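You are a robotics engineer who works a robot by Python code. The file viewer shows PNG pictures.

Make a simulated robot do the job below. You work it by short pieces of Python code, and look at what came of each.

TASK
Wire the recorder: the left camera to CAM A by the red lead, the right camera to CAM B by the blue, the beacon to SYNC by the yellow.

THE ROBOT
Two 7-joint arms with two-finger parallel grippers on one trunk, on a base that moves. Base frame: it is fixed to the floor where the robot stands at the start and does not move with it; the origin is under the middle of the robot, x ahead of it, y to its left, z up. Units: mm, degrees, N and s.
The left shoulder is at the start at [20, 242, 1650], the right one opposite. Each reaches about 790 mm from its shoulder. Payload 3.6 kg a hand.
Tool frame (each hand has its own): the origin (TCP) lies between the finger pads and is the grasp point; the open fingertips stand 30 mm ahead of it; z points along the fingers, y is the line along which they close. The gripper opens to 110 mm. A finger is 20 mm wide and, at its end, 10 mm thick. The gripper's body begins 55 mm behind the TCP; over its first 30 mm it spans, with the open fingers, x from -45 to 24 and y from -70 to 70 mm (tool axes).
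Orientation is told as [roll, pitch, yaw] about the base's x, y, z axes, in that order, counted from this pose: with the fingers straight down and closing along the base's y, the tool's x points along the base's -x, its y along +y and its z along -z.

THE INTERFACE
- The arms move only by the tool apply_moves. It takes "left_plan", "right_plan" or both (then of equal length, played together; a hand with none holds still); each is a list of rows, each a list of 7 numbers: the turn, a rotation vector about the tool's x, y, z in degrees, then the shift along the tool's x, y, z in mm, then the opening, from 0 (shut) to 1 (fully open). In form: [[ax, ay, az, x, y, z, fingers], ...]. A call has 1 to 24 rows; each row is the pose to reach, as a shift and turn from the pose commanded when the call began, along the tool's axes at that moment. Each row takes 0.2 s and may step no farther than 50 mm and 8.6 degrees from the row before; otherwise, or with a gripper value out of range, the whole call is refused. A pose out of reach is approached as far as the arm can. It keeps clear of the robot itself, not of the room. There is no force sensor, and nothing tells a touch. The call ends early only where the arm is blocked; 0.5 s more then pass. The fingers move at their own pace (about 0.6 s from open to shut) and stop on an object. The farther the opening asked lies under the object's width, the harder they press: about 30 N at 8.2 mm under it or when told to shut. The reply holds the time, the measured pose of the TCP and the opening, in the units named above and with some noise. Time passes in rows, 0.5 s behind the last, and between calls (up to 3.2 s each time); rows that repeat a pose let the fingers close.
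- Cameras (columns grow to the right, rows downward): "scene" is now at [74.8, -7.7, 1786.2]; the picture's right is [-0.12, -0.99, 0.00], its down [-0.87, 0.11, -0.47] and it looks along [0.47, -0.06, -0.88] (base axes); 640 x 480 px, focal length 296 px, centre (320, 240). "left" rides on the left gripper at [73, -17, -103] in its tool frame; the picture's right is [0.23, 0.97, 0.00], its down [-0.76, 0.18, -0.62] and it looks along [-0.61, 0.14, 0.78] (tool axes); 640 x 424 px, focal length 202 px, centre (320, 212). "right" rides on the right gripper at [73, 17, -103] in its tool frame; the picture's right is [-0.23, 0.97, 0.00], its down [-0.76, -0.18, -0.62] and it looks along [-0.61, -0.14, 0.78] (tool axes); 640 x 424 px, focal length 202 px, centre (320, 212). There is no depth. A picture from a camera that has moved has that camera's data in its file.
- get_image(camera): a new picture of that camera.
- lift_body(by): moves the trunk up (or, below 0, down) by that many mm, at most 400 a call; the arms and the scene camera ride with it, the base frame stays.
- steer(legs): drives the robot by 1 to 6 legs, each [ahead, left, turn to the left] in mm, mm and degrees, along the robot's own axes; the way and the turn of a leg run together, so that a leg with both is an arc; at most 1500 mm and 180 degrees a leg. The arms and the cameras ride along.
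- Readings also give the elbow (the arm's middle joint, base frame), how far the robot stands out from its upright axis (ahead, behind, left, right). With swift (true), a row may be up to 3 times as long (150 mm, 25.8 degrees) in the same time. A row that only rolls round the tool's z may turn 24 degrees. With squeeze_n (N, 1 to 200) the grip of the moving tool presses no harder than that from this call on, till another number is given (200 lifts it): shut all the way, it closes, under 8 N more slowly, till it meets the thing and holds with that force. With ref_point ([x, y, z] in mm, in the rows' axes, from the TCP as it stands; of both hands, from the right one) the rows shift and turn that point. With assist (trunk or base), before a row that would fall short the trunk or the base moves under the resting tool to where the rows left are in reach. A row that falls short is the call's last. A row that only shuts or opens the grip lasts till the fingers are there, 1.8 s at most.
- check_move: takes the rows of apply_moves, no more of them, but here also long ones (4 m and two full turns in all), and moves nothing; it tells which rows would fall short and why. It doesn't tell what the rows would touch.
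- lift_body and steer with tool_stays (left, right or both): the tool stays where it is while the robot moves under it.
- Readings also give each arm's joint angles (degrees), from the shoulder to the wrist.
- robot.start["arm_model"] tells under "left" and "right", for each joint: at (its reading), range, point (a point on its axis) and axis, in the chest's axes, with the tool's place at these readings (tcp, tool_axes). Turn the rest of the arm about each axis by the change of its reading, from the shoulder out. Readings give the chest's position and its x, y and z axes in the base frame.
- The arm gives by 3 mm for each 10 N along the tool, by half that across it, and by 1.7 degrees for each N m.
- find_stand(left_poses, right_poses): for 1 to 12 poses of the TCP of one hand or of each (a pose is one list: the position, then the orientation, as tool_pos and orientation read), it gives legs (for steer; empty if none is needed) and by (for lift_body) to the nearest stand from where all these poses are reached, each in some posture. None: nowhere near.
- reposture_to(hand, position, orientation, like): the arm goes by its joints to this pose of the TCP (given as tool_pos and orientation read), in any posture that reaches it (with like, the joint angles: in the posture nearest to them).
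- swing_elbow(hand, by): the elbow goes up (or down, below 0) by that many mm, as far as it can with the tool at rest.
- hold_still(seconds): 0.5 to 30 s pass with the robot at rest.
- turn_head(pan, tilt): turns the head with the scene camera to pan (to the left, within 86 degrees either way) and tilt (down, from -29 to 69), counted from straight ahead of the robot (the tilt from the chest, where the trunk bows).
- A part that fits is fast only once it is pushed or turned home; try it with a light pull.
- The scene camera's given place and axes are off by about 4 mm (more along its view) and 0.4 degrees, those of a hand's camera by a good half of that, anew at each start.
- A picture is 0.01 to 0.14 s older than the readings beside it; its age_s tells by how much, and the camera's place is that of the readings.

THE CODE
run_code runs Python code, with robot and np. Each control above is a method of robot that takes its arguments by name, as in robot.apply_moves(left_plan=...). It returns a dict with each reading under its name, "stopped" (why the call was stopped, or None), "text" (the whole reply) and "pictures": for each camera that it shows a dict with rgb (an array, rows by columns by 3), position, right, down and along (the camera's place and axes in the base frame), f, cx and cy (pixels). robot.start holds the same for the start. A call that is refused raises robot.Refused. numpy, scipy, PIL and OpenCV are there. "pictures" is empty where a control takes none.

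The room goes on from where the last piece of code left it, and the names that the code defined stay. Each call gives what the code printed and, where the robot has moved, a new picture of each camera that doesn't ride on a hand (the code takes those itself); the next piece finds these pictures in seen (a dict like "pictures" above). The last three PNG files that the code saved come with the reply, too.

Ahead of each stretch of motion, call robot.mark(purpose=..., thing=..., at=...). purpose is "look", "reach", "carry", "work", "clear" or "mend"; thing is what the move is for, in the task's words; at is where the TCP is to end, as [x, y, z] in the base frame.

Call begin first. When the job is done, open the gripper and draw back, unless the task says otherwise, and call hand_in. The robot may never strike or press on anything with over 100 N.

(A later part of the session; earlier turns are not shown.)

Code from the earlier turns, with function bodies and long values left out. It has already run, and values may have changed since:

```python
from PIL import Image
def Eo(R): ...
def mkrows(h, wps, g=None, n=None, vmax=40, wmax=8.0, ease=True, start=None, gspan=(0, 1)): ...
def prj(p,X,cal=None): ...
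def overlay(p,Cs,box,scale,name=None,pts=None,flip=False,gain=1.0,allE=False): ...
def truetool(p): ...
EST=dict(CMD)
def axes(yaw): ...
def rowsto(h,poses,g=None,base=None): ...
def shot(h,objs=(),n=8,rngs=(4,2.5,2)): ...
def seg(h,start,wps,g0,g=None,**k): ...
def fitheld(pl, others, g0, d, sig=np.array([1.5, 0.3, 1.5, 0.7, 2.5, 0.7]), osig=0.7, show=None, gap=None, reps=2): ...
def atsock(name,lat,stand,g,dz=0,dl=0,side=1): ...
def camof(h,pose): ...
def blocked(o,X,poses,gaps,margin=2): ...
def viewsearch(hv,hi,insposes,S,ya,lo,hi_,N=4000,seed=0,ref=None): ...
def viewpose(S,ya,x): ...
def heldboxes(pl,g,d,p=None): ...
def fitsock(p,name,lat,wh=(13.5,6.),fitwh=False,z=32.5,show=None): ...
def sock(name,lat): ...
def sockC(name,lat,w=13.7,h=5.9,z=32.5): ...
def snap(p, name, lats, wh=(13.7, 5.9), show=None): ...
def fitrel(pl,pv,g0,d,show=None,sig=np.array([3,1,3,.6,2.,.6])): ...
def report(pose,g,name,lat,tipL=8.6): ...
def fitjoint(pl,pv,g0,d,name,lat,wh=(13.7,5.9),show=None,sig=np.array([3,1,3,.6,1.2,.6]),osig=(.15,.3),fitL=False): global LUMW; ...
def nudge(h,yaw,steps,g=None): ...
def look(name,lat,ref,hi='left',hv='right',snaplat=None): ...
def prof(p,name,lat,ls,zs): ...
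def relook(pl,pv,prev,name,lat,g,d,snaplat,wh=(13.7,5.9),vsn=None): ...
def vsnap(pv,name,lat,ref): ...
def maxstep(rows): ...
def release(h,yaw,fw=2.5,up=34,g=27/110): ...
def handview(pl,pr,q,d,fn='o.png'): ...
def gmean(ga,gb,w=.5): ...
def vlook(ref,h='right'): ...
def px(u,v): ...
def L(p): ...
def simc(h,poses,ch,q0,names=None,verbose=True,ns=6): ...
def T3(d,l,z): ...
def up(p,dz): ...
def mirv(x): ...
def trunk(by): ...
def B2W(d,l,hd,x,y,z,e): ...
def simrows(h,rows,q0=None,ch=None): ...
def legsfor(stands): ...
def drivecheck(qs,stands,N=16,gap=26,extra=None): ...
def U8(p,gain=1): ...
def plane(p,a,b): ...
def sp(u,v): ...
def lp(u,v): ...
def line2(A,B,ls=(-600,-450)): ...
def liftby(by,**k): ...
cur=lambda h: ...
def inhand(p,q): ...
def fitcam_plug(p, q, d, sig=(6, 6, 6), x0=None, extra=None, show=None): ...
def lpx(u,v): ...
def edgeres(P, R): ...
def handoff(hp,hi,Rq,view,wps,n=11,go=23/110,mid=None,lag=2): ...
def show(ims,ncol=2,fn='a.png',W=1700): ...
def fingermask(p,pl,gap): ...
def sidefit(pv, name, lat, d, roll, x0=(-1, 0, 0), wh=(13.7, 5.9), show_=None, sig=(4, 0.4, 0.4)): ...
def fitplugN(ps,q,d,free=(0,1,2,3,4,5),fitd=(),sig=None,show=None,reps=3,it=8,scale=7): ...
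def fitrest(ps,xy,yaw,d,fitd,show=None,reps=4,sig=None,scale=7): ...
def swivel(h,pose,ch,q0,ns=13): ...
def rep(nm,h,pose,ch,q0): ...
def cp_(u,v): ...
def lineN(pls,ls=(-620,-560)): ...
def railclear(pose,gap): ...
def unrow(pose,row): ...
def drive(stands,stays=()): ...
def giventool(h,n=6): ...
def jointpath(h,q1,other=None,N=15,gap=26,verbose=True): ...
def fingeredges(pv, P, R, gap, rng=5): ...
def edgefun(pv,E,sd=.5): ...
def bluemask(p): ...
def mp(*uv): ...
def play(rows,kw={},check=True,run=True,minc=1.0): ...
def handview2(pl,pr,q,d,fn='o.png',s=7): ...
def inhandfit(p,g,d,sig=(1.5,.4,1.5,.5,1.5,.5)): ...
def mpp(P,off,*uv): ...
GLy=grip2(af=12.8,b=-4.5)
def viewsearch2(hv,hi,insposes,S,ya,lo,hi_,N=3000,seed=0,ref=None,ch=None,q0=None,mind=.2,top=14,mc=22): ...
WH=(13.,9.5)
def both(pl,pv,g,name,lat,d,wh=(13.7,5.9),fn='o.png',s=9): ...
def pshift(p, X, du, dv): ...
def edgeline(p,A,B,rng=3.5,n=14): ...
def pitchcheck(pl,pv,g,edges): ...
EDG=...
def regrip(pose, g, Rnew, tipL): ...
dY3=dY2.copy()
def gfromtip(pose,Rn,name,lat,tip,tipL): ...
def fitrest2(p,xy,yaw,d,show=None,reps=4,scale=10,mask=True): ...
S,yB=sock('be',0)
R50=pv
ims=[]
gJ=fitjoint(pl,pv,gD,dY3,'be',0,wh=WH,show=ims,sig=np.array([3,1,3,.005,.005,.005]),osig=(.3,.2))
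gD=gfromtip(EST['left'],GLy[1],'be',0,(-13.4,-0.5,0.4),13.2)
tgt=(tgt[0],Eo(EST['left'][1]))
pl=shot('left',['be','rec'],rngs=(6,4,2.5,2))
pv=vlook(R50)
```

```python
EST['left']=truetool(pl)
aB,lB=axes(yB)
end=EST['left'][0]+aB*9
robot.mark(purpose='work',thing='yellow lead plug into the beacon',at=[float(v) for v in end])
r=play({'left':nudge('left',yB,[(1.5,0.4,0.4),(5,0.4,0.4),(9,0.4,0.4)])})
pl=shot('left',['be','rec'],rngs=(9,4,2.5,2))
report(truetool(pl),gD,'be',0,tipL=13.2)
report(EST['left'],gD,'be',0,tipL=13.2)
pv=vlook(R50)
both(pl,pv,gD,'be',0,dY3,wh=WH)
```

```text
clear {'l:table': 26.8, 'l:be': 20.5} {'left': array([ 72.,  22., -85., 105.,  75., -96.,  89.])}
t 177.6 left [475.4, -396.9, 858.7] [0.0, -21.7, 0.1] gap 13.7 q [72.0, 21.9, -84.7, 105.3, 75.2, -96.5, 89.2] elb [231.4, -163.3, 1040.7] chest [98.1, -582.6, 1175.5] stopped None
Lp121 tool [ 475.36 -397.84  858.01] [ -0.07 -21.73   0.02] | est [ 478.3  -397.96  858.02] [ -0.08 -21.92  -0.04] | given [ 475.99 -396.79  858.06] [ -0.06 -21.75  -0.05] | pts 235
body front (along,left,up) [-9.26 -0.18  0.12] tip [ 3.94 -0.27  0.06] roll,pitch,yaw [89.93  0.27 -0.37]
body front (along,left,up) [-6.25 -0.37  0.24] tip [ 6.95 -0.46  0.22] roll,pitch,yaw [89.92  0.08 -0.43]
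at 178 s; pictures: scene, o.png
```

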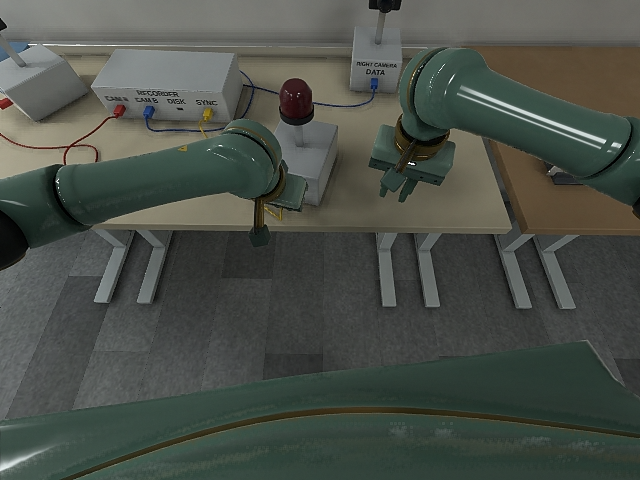

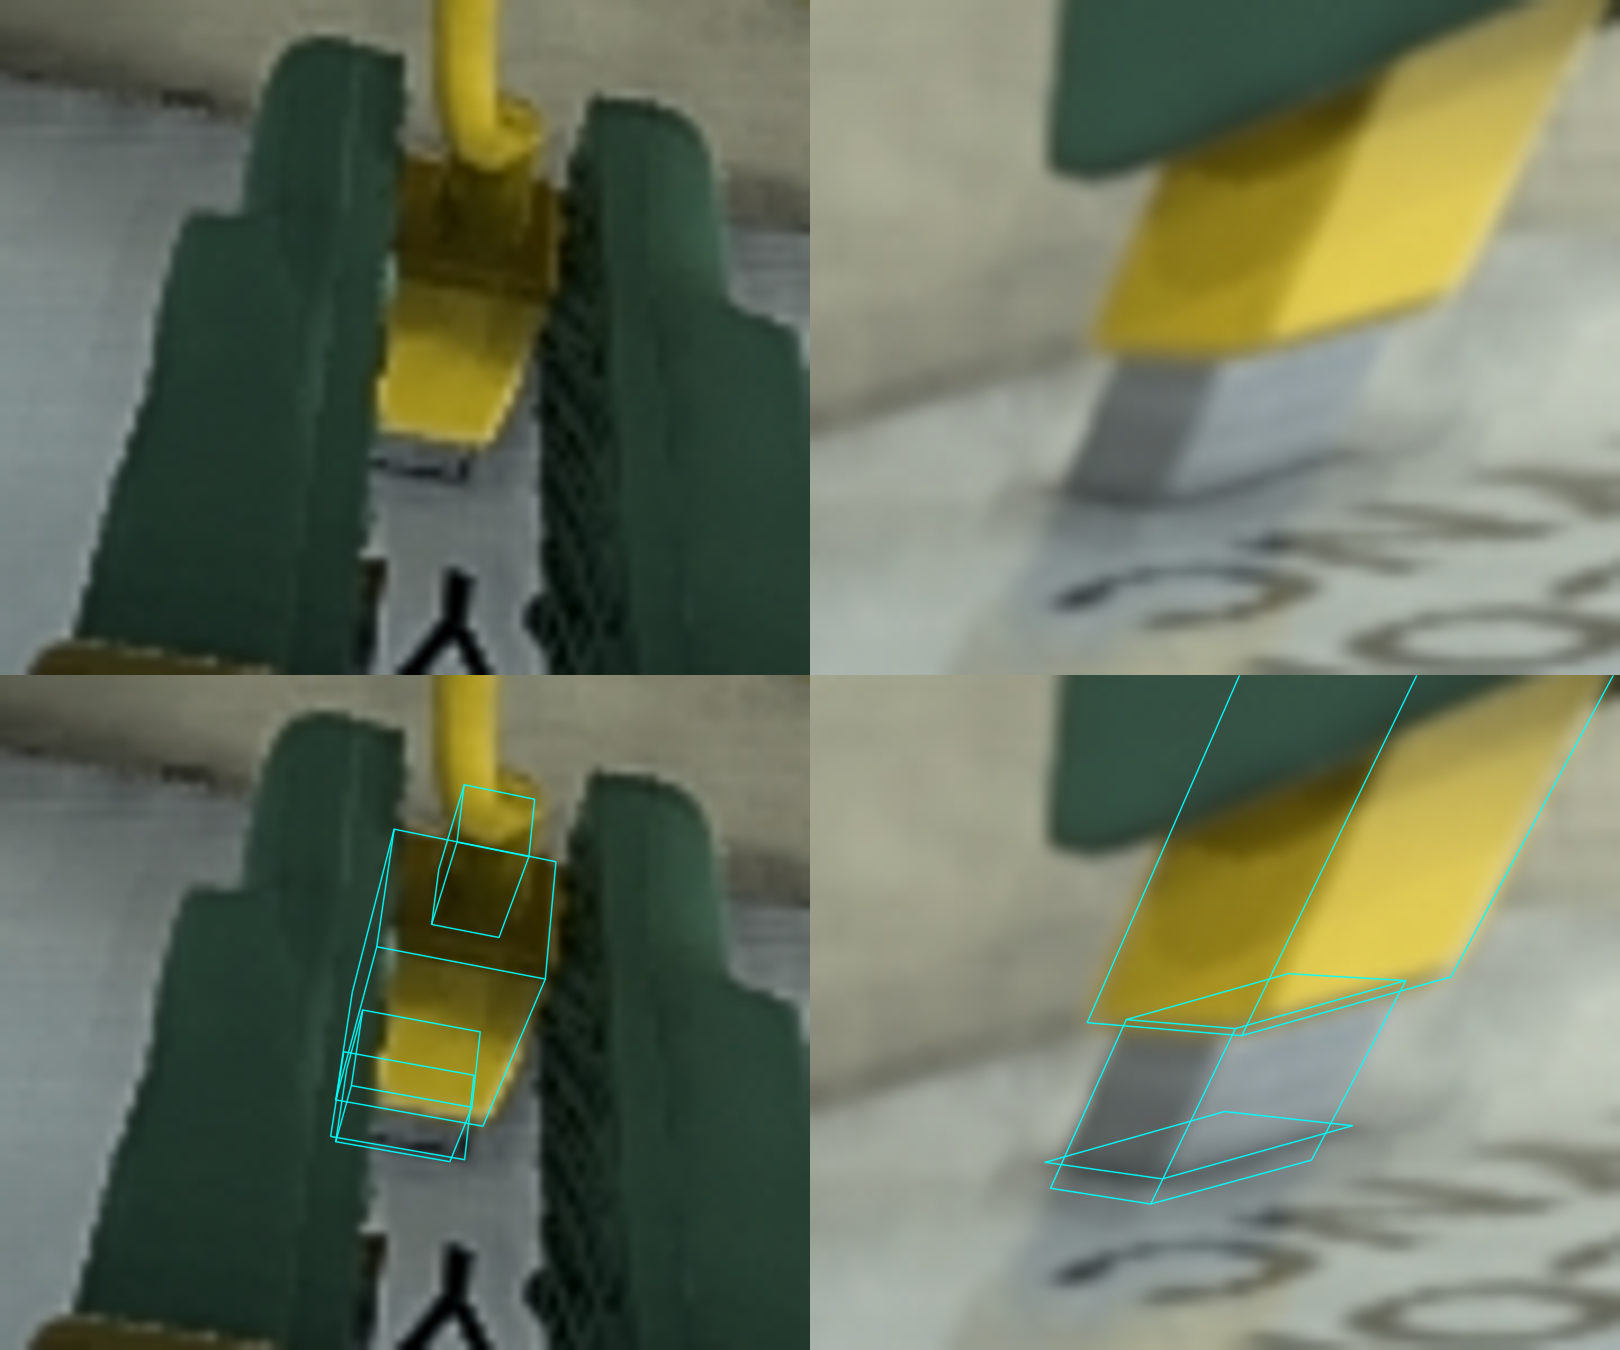

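```python
end=EST['left'][0]+aB*13.2
robot.mark(purpose='work',thing='yellow lead plug into the beacon',at=[float(v) for v in end])
r=play({'left':nudge('left',yB,[(3.3,0.1,0),(6.6,0.1,0),(10,0.1,0),(13.2,0.1,0)])})
pl=shot('left',['be','rec'],rngs=(9,4,2.5,2))
report(truetool(pl),gD,'be',0,tipL=13.2)
report(EST['left'],gD,'be',0,tipL=13.2)
pv=vlook(R50)
both(pl,pv,gD,'be',0,dY3,wh=WH)
```

```text
clear {'l:table': 26.8, 'l:be': 7.3} {'left': array([ 72.,  20., -84., 101.,  75., -95.,  86.])}
t 178.7 left [484.9, -397.6, 859.1] [-0.2, -20.7, 0.2] gap 13.7 q [72.6, 20.3, -84.2, 102.0, 76.7, -96.1, 87.3] elb [237.9, -171.8, 1040.4] chest [96.9, -581.3, 1175.8] stopped None
Lp122 tool [ 484.84 -397.97  858.52] [ -0.12 -21.03   0.09] | est [ 491.5  -397.78  858.02] [ -0.08 -21.92  -0.04] | given [ 486.3  -396.26  859.19] [ -0.09 -20.95   0.05] | pts 254
body front (along,left,up) [-0.02 -0.36  0.23] tip [13.18 -0.43  0.01] roll,pitch,yaw [89.88  0.97 -0.31]
body front (along,left,up) [ 6.95 -0.27  0.24] tip [20.15 -0.36  0.22] roll,pitch,yaw [89.92  0.08 -0.43]
at 179 s; pictures: scene, o.png
```

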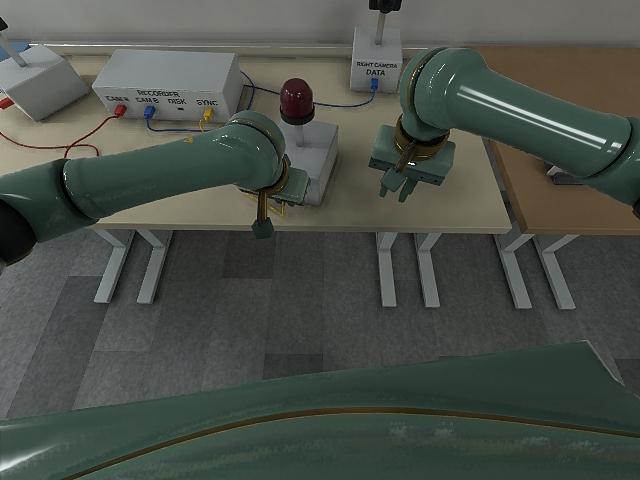

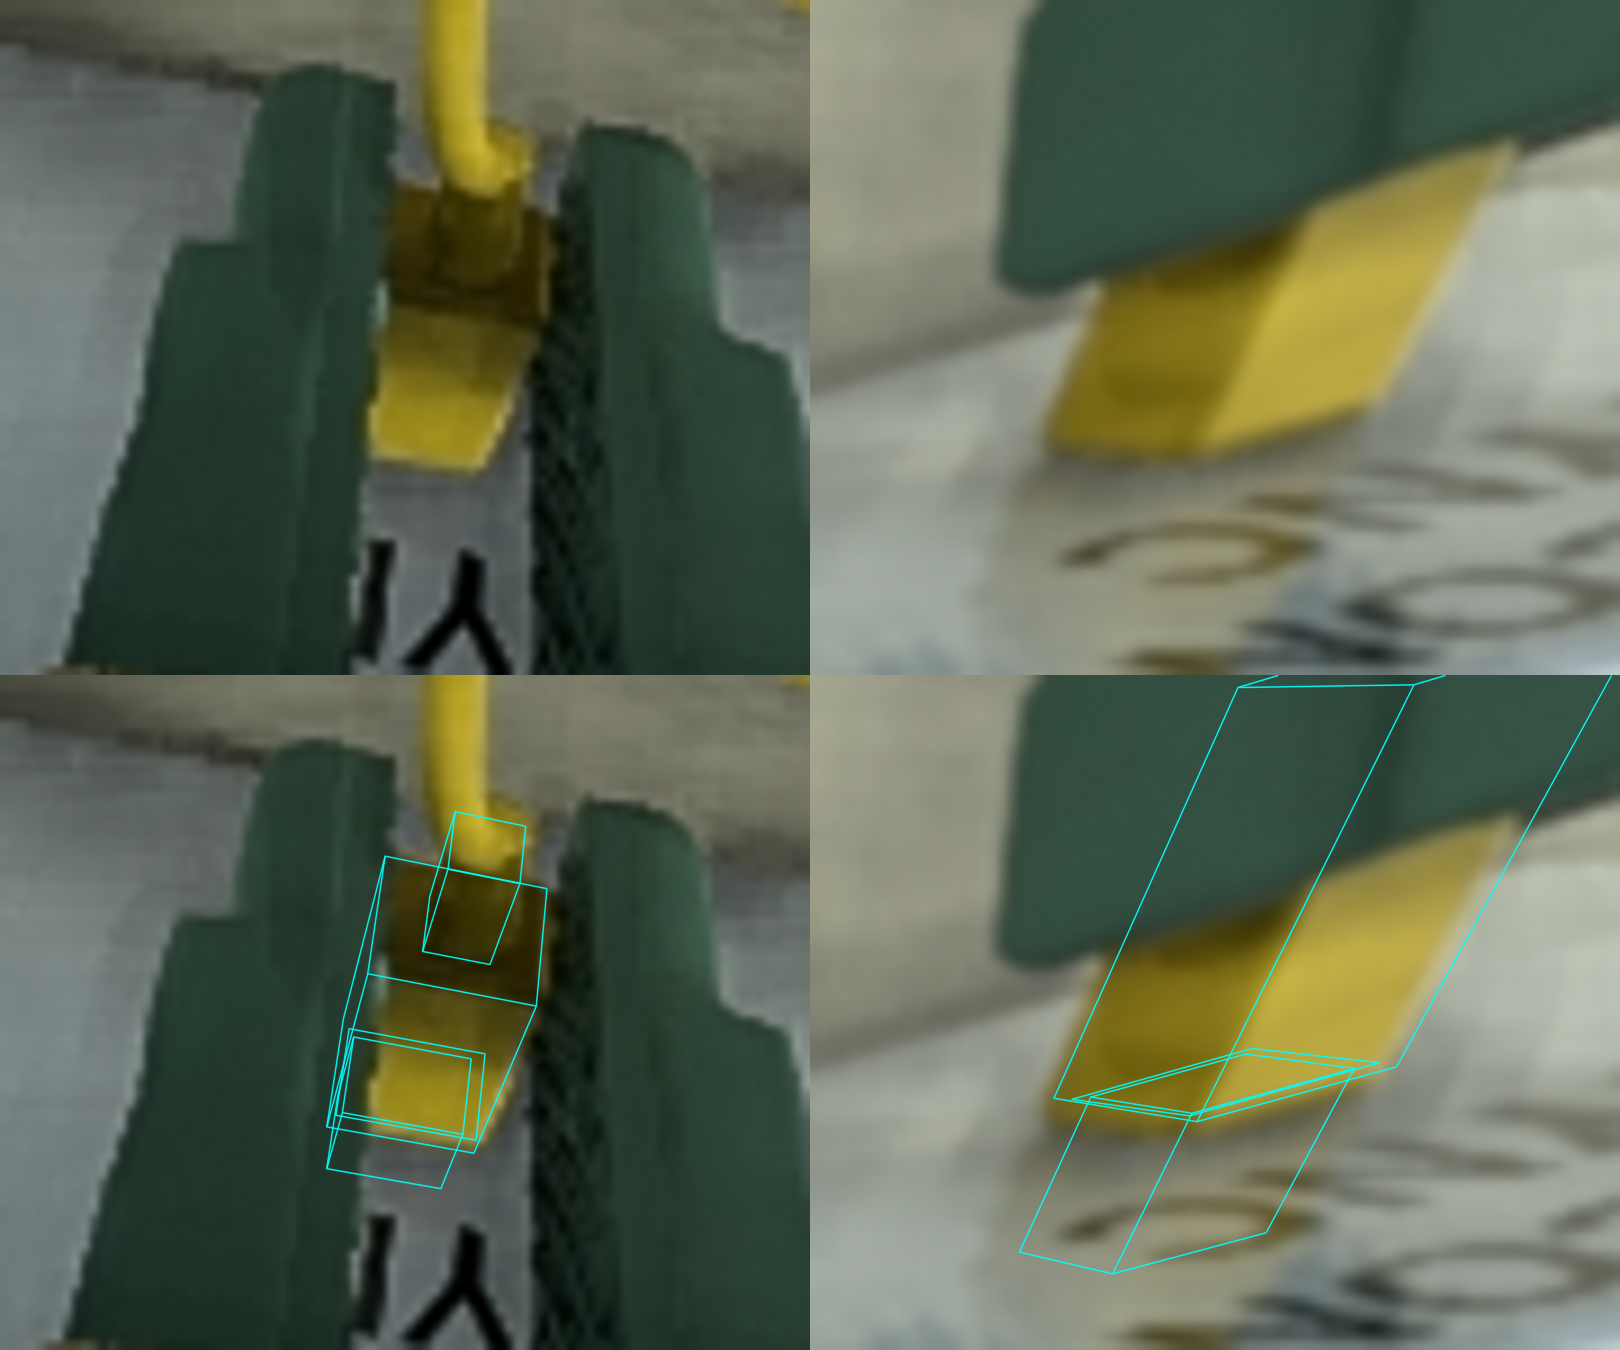

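```python
pvH=pv;plH=pl
end=EST['left'][0]-aB*9.8
robot.mark(purpose='work',thing='yellow lead plug in the beacon, light pull',at=[float(v) for v in end])
r=play({'left':nudge('left',yB,[(-5,0,0),(-9.8,0,0)])})
pl=shot('left',['be','rec'],rngs=(9,4,2.5,2))
report(truetool(pl),gD,'be',0,tipL=13.2)
report(EST['left'],gD,'be',0,tipL=13.2)
pv=vlook(R50)
both(pl,pv,gD,'be',0,dY3,wh=WH)
```

```text
clear {'l:table': 26.8, 'l:be': 12.3} {'left': array([ 72.,  21., -84., 103.,  75., -96.,  88.])}
t 179.4 left [484.6, -396.5, 857.8] [0.0, -22.0, -0.1] gap 13.7 q [72.1, 21.2, -84.3, 103.7, 74.8, -95.8, 88.0] elb [236.2, -169.4, 1039.8] chest [99.4, -582.0, 1175.7] stopped None
Lp123 tool [ 483.85 -397.89  858.36] [ -0.04 -21.97  -0.08] | est [ 481.7  -397.84  858.02] [ -0.08 -21.92  -0.04] | given [ 485.18 -397.96  857.9 ] [  0.08 -22.07  -0.11] | pts 259
body front (along,left,up) [-0.68 -0.33  0.62] tip [12.52 -0.44  0.61] roll,pitch,yaw [89.97  0.03 -0.45]
body front (along,left,up) [-2.85 -0.27  0.24] tip [10.35 -0.36  0.22] roll,pitch,yaw [89.92  0.08 -0.43]
at 179 s; pictures: scene, o.png
```

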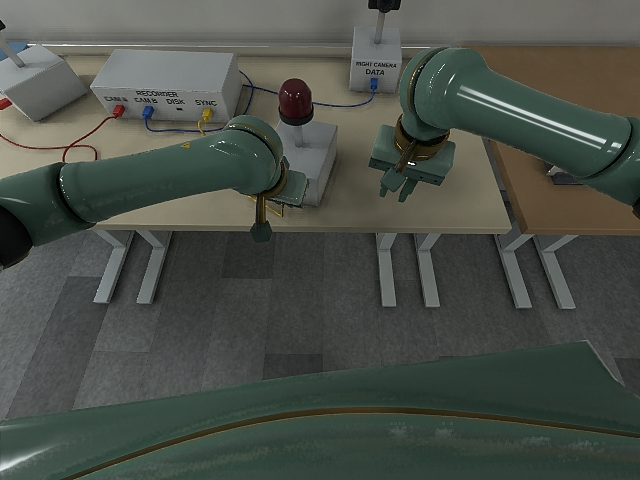

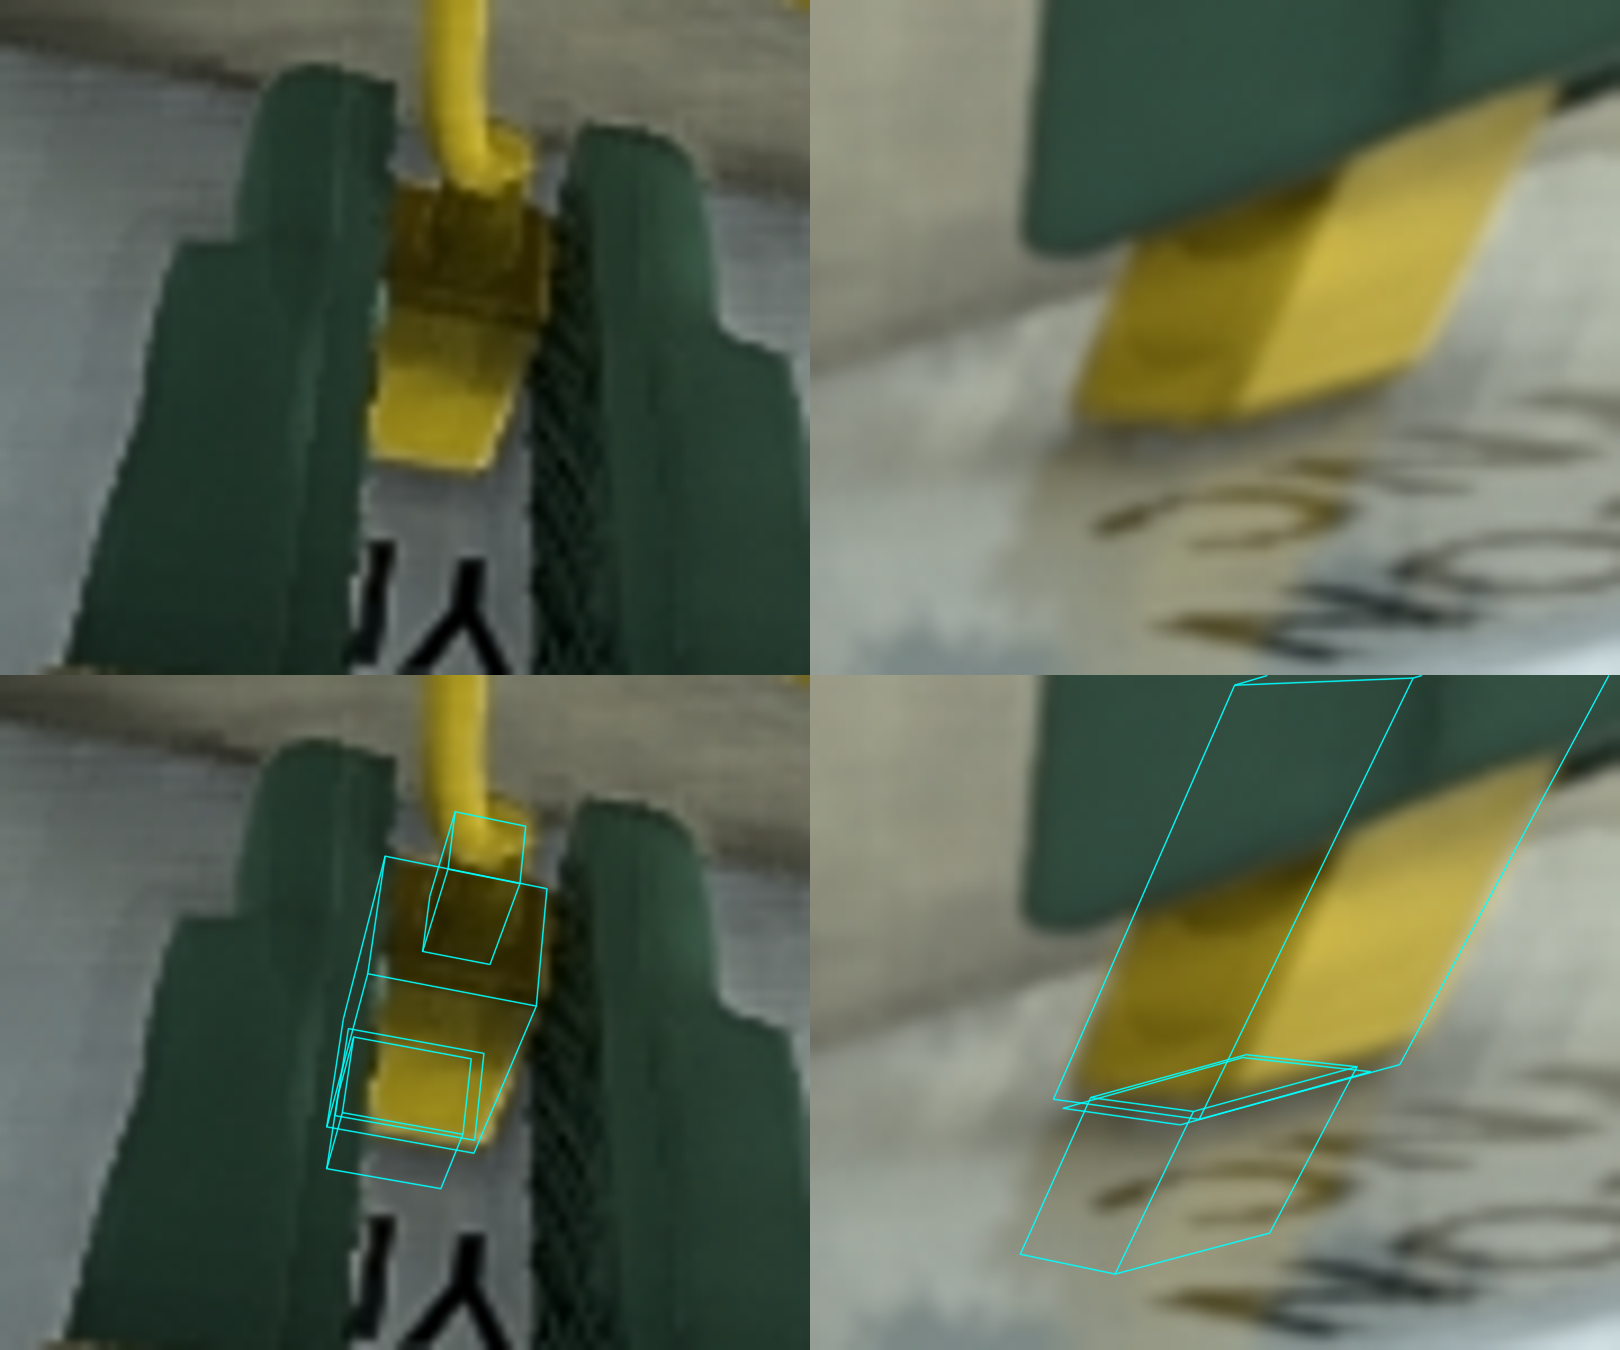

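```python
def reg(A,B,box):
    x0,y0,x1,y1=box;a=A['rgbf'].mean(2).astype(np.float32);b=B['rgbf'].mean(2).astype(np.float32)
    from scipy.ndimage import shift as shf, gaussian_filter as gf
    hp=lambda z:gf(z,.6)-gf(z,3)
    a,b=hp(a),hp(b);best=[]
    from scipy.optimize import minimize
    from scipy.ndimage import map_coordinates
    yy,xx=np.mgrid[y0:y1,x0:x1]
    def f(s):
        v=map_coordinates(b,[yy+s[1],xx+s[0]],order=1);u=a[y0:y1,x0:x1];return -np.corrcoef(u.ravel(),v.ravel())[0,1]
    s0=min(((f((i,j)),i,j) for i in range(-7,8) for j in range(-7,8)))[1:]
    r=minimize(f,s0,method='Nelder-Mead',options={'initial_simplex':np.array([s0,np.add(s0,(.7,0)),np.add(s0,(0,.7))])});return np.round(r.x,2),round(-r.fun,3)
c=prj(pvH,S).astype(int);print(c)
print('letters',reg(pvH,pv,(c[0]-18,c[1]+9,c[0]+40,c[1]+30)))
print('plug near corner',reg(pvH,pv,(c[0]-24,c[1]-10,c[0]-8,c[1]+4)))
print('plug ridge',reg(pvH,pv,(c[0]-8,c[1]-10,c[0]+8,c[1]+3)))
print('plug far corner',reg(pvH,pv,(c[0]+8,c[1]-14,c[0]+24,c[1]-1)))
print('finger',reg(pvH,pv,(c[0]-30,c[1]-34,c[0]-12,c[1]-14)))
c2=prj(plH,S).astype(int)
print('left: letters',reg(plH,pl,(c2[0]-2,c2[1]+8,c2[0]+12,c2[1]+26)),'plug',reg(plH,pl,(c2[0]-3,c2[1]-22,c2[0]+13,c2[1]+5)))
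show([overlay(P,[],(c[0]-35,c[1]-35,c[0]+40,c[1]+25),12,gain=1.5) for P in (pvH,pv)],2,'o.png')
```

```text
[573  70]
letters (array([ 6.13, -5.15]), np.float64(0.93))
plug near corner (array([ 3.7 , -3.92]), np.float64(0.962))
plug ridge (array([ 4.91, -5.28]), np.float64(0.976))
plug far corner (array([ 5.44, -5.41]), np.float64(0.951))
finger (array([ 3.7 , -5.18]), np.float64(0.989))
left: letters (array([-0.04,  0.41]), np.float64(0.984)) plug (array([ 0.  , -0.05]), np.float64(0.967))
at 179 s; pictures: o.png
```

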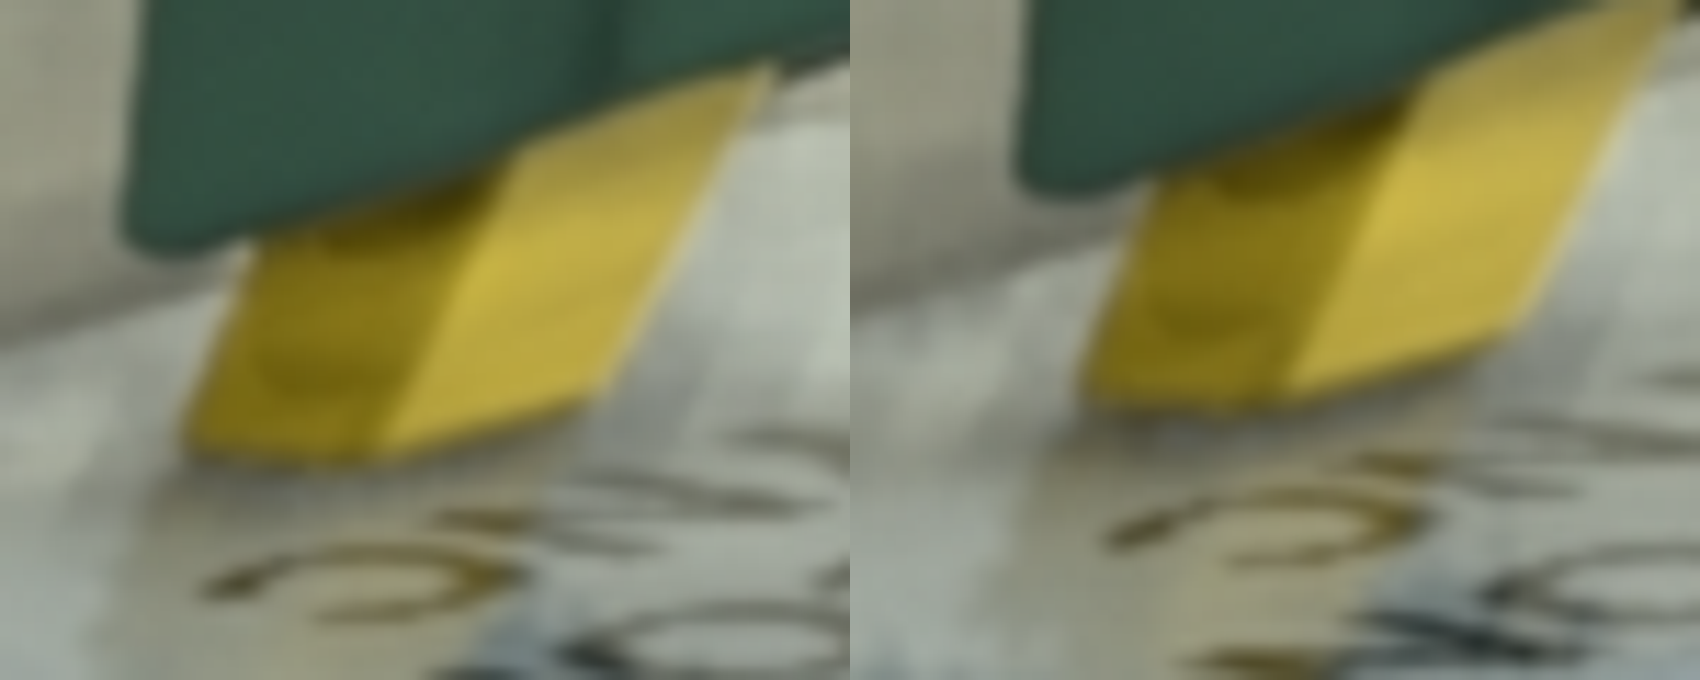

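```python
Pl=(EST['left'][0]+aB*2.3,Eo(EST['left'][1]))
go=27/110
W1=(Pl[0]+[0,0,22]-aB*1,Pl[1]);W2=(Pl[0]+[0,0,48]-aB*8,Pl[1])
endL=(Pl[0]-aB*70+lB*110+[0,0,125],Pl[1]+[0,2,6])
rows=rowsto('left',[Pl],g=go)*2+seg('left',Pl,[W1,W2,endL],go,g=1.0,n=8,gspan=(.45,1))
print(maxstep(rows),[round(r_[6],2) for r_ in rows])
robot.mark(purpose='clear',thing='yellow lead plug in the beacon',at=[float(v) for v in endL[0]])
r=play({'left':rows})
pv=vlook(R50)
pl=shot('left',['be','rec'],rngs=(9,4,2.5,2))
c=prj(pv,S).astype(int)
Image.fromarray(overlay(pv,[],(c[0]-70,0,640,c[1]+40),9,gain=1.4)).save('a.png')
Image.fromarray(U8(pl,1.3)[40:260]).resize((1920,660),Image.LANCZOS).save('b.png')
```

```text
(np.float64(31.861232337563557), np.float64(1.5772077471660877)) [0.25, 0.25, 0.25, 0.25, 0.25, 0.31, 0.49, 0.66, 0.83, 1.0]
clear {'l:table': 26.8, 'l:be': 14.7} {'left': array([  86.,   45.,  -78.,  124.,  101., -107.,   94.])}
t 181.8 left [409.9, -289.0, 983.3] [-0.1, -20.2, 6.0] gap 109.6 q [86.3, 44.8, -77.7, 125.1, 100.5, -106.4, 94.6] elb [160.4, -77.1, 1127.3] chest [99.1, -581.2, 1175.0] stopped None
Lp124 tool [ 410.37 -290.24  983.61] [ -0.09 -20.07   6.  ] | est [ 413.31 -288.27  983.02] [ -0.08 -19.92   5.96] | given [ 410.93 -290.05  983.66] [ -0.12 -20.23   5.93] | pts 273
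at 182 s; pictures: scene, a.png, b.png
```

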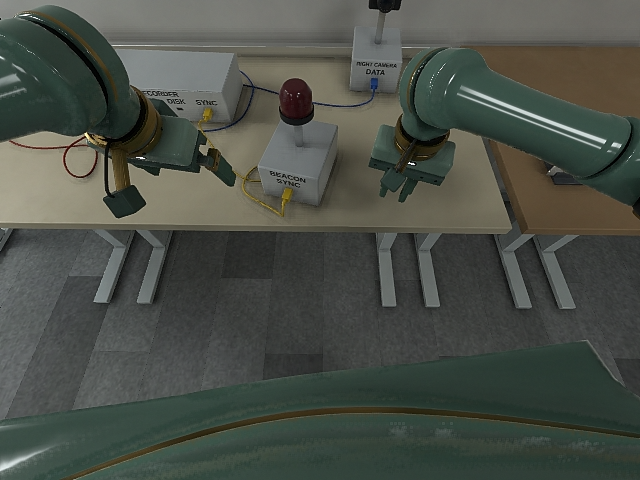

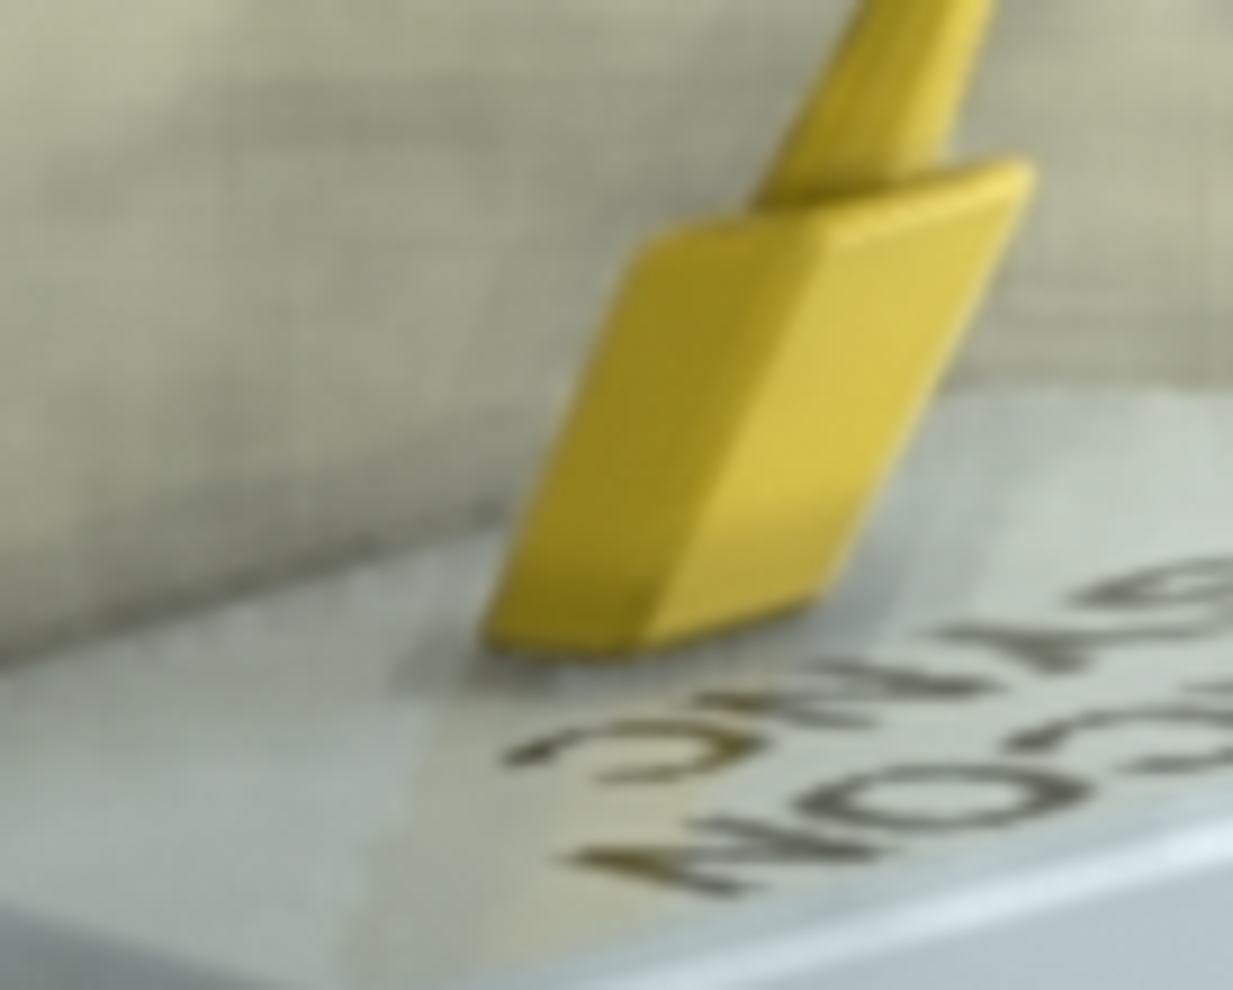

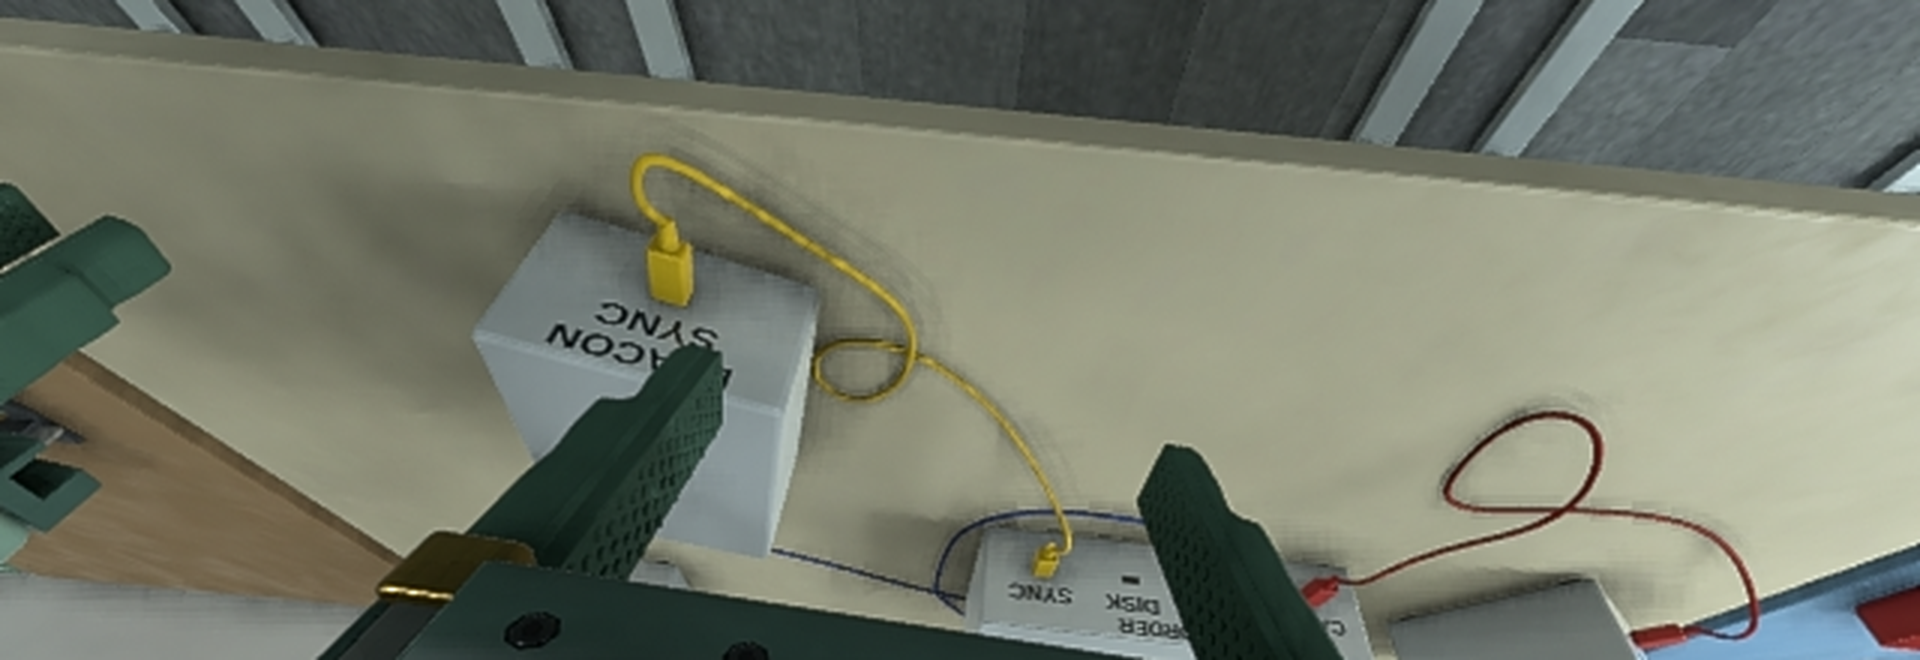

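```python
c0=cur('right')
endR=(c0[0]+[0,0,85]-lB*55-aB*15,c0[1]+[6,-6,0])
rows=mkrows('right',[endR],g=1.0,start=EST['right'],n=5)
robot.mark(purpose='clear',thing='right hand, away from the beacon',at=[float(v) for v in endR[0]])
r=play({'right':rows})
ps=shot('scene',['be','rc','rec'],rngs=(9,6,4,2.5))
pl=shot('left',['be','rec','lc'],rngs=(9,4,2.5,2))
pr=shot('right',['be','rc'],rngs=(9,4,2.5,2))
Image.fromarray(U8(ps,1.3)[0:240,0:480]).resize((1920,960),Image.LANCZOS).save('a.png')
Image.fromarray(U8(pl,1.3)[150:330,320:640]).resize((1920,1080),Image.LANCZOS).save('b.png')
Image.fromarray(U8(pr,1.3)[0:300]).resize((1920,900),Image.LANCZOS).save('c.png')
```

```text
clear {} {'right': array([  72.,   58.,  -59.,  132.,  115., -119.,  132.])}
t 183.6 right [516.4, -650.5, 987.8] [8.4, -9.3, -1.3] gap 110.2 q [73.1, 57.9, -60.2, 132.2, 115.0, -118.9, 132.4] elb [469.5, -959.7, 1104.1] chest [99.2, -581.2, 1175.0] stopped None
Lp126 tool [ 410.43 -290.4   983.65] [  0.02 -19.99   5.94] | est [ 413.31 -288.27  983.02] [ -0.08 -19.92   5.96] | given [ 411.13 -290.42  983.36] [ -0.04 -20.16   5.93] | pts 430
Rp127 tool [ 517.28 -650.73  986.42] [ 8.52 -9.34 -1.31] | est [ 516.92 -649.33  986.31] [ 8.78 -9.04 -1.44] | given [ 516.98 -651.14  986.53] [ 8.48 -9.32 -1.36] | pts 314
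at 184 s; pictures: scene, a.png, b.png, c.png
```

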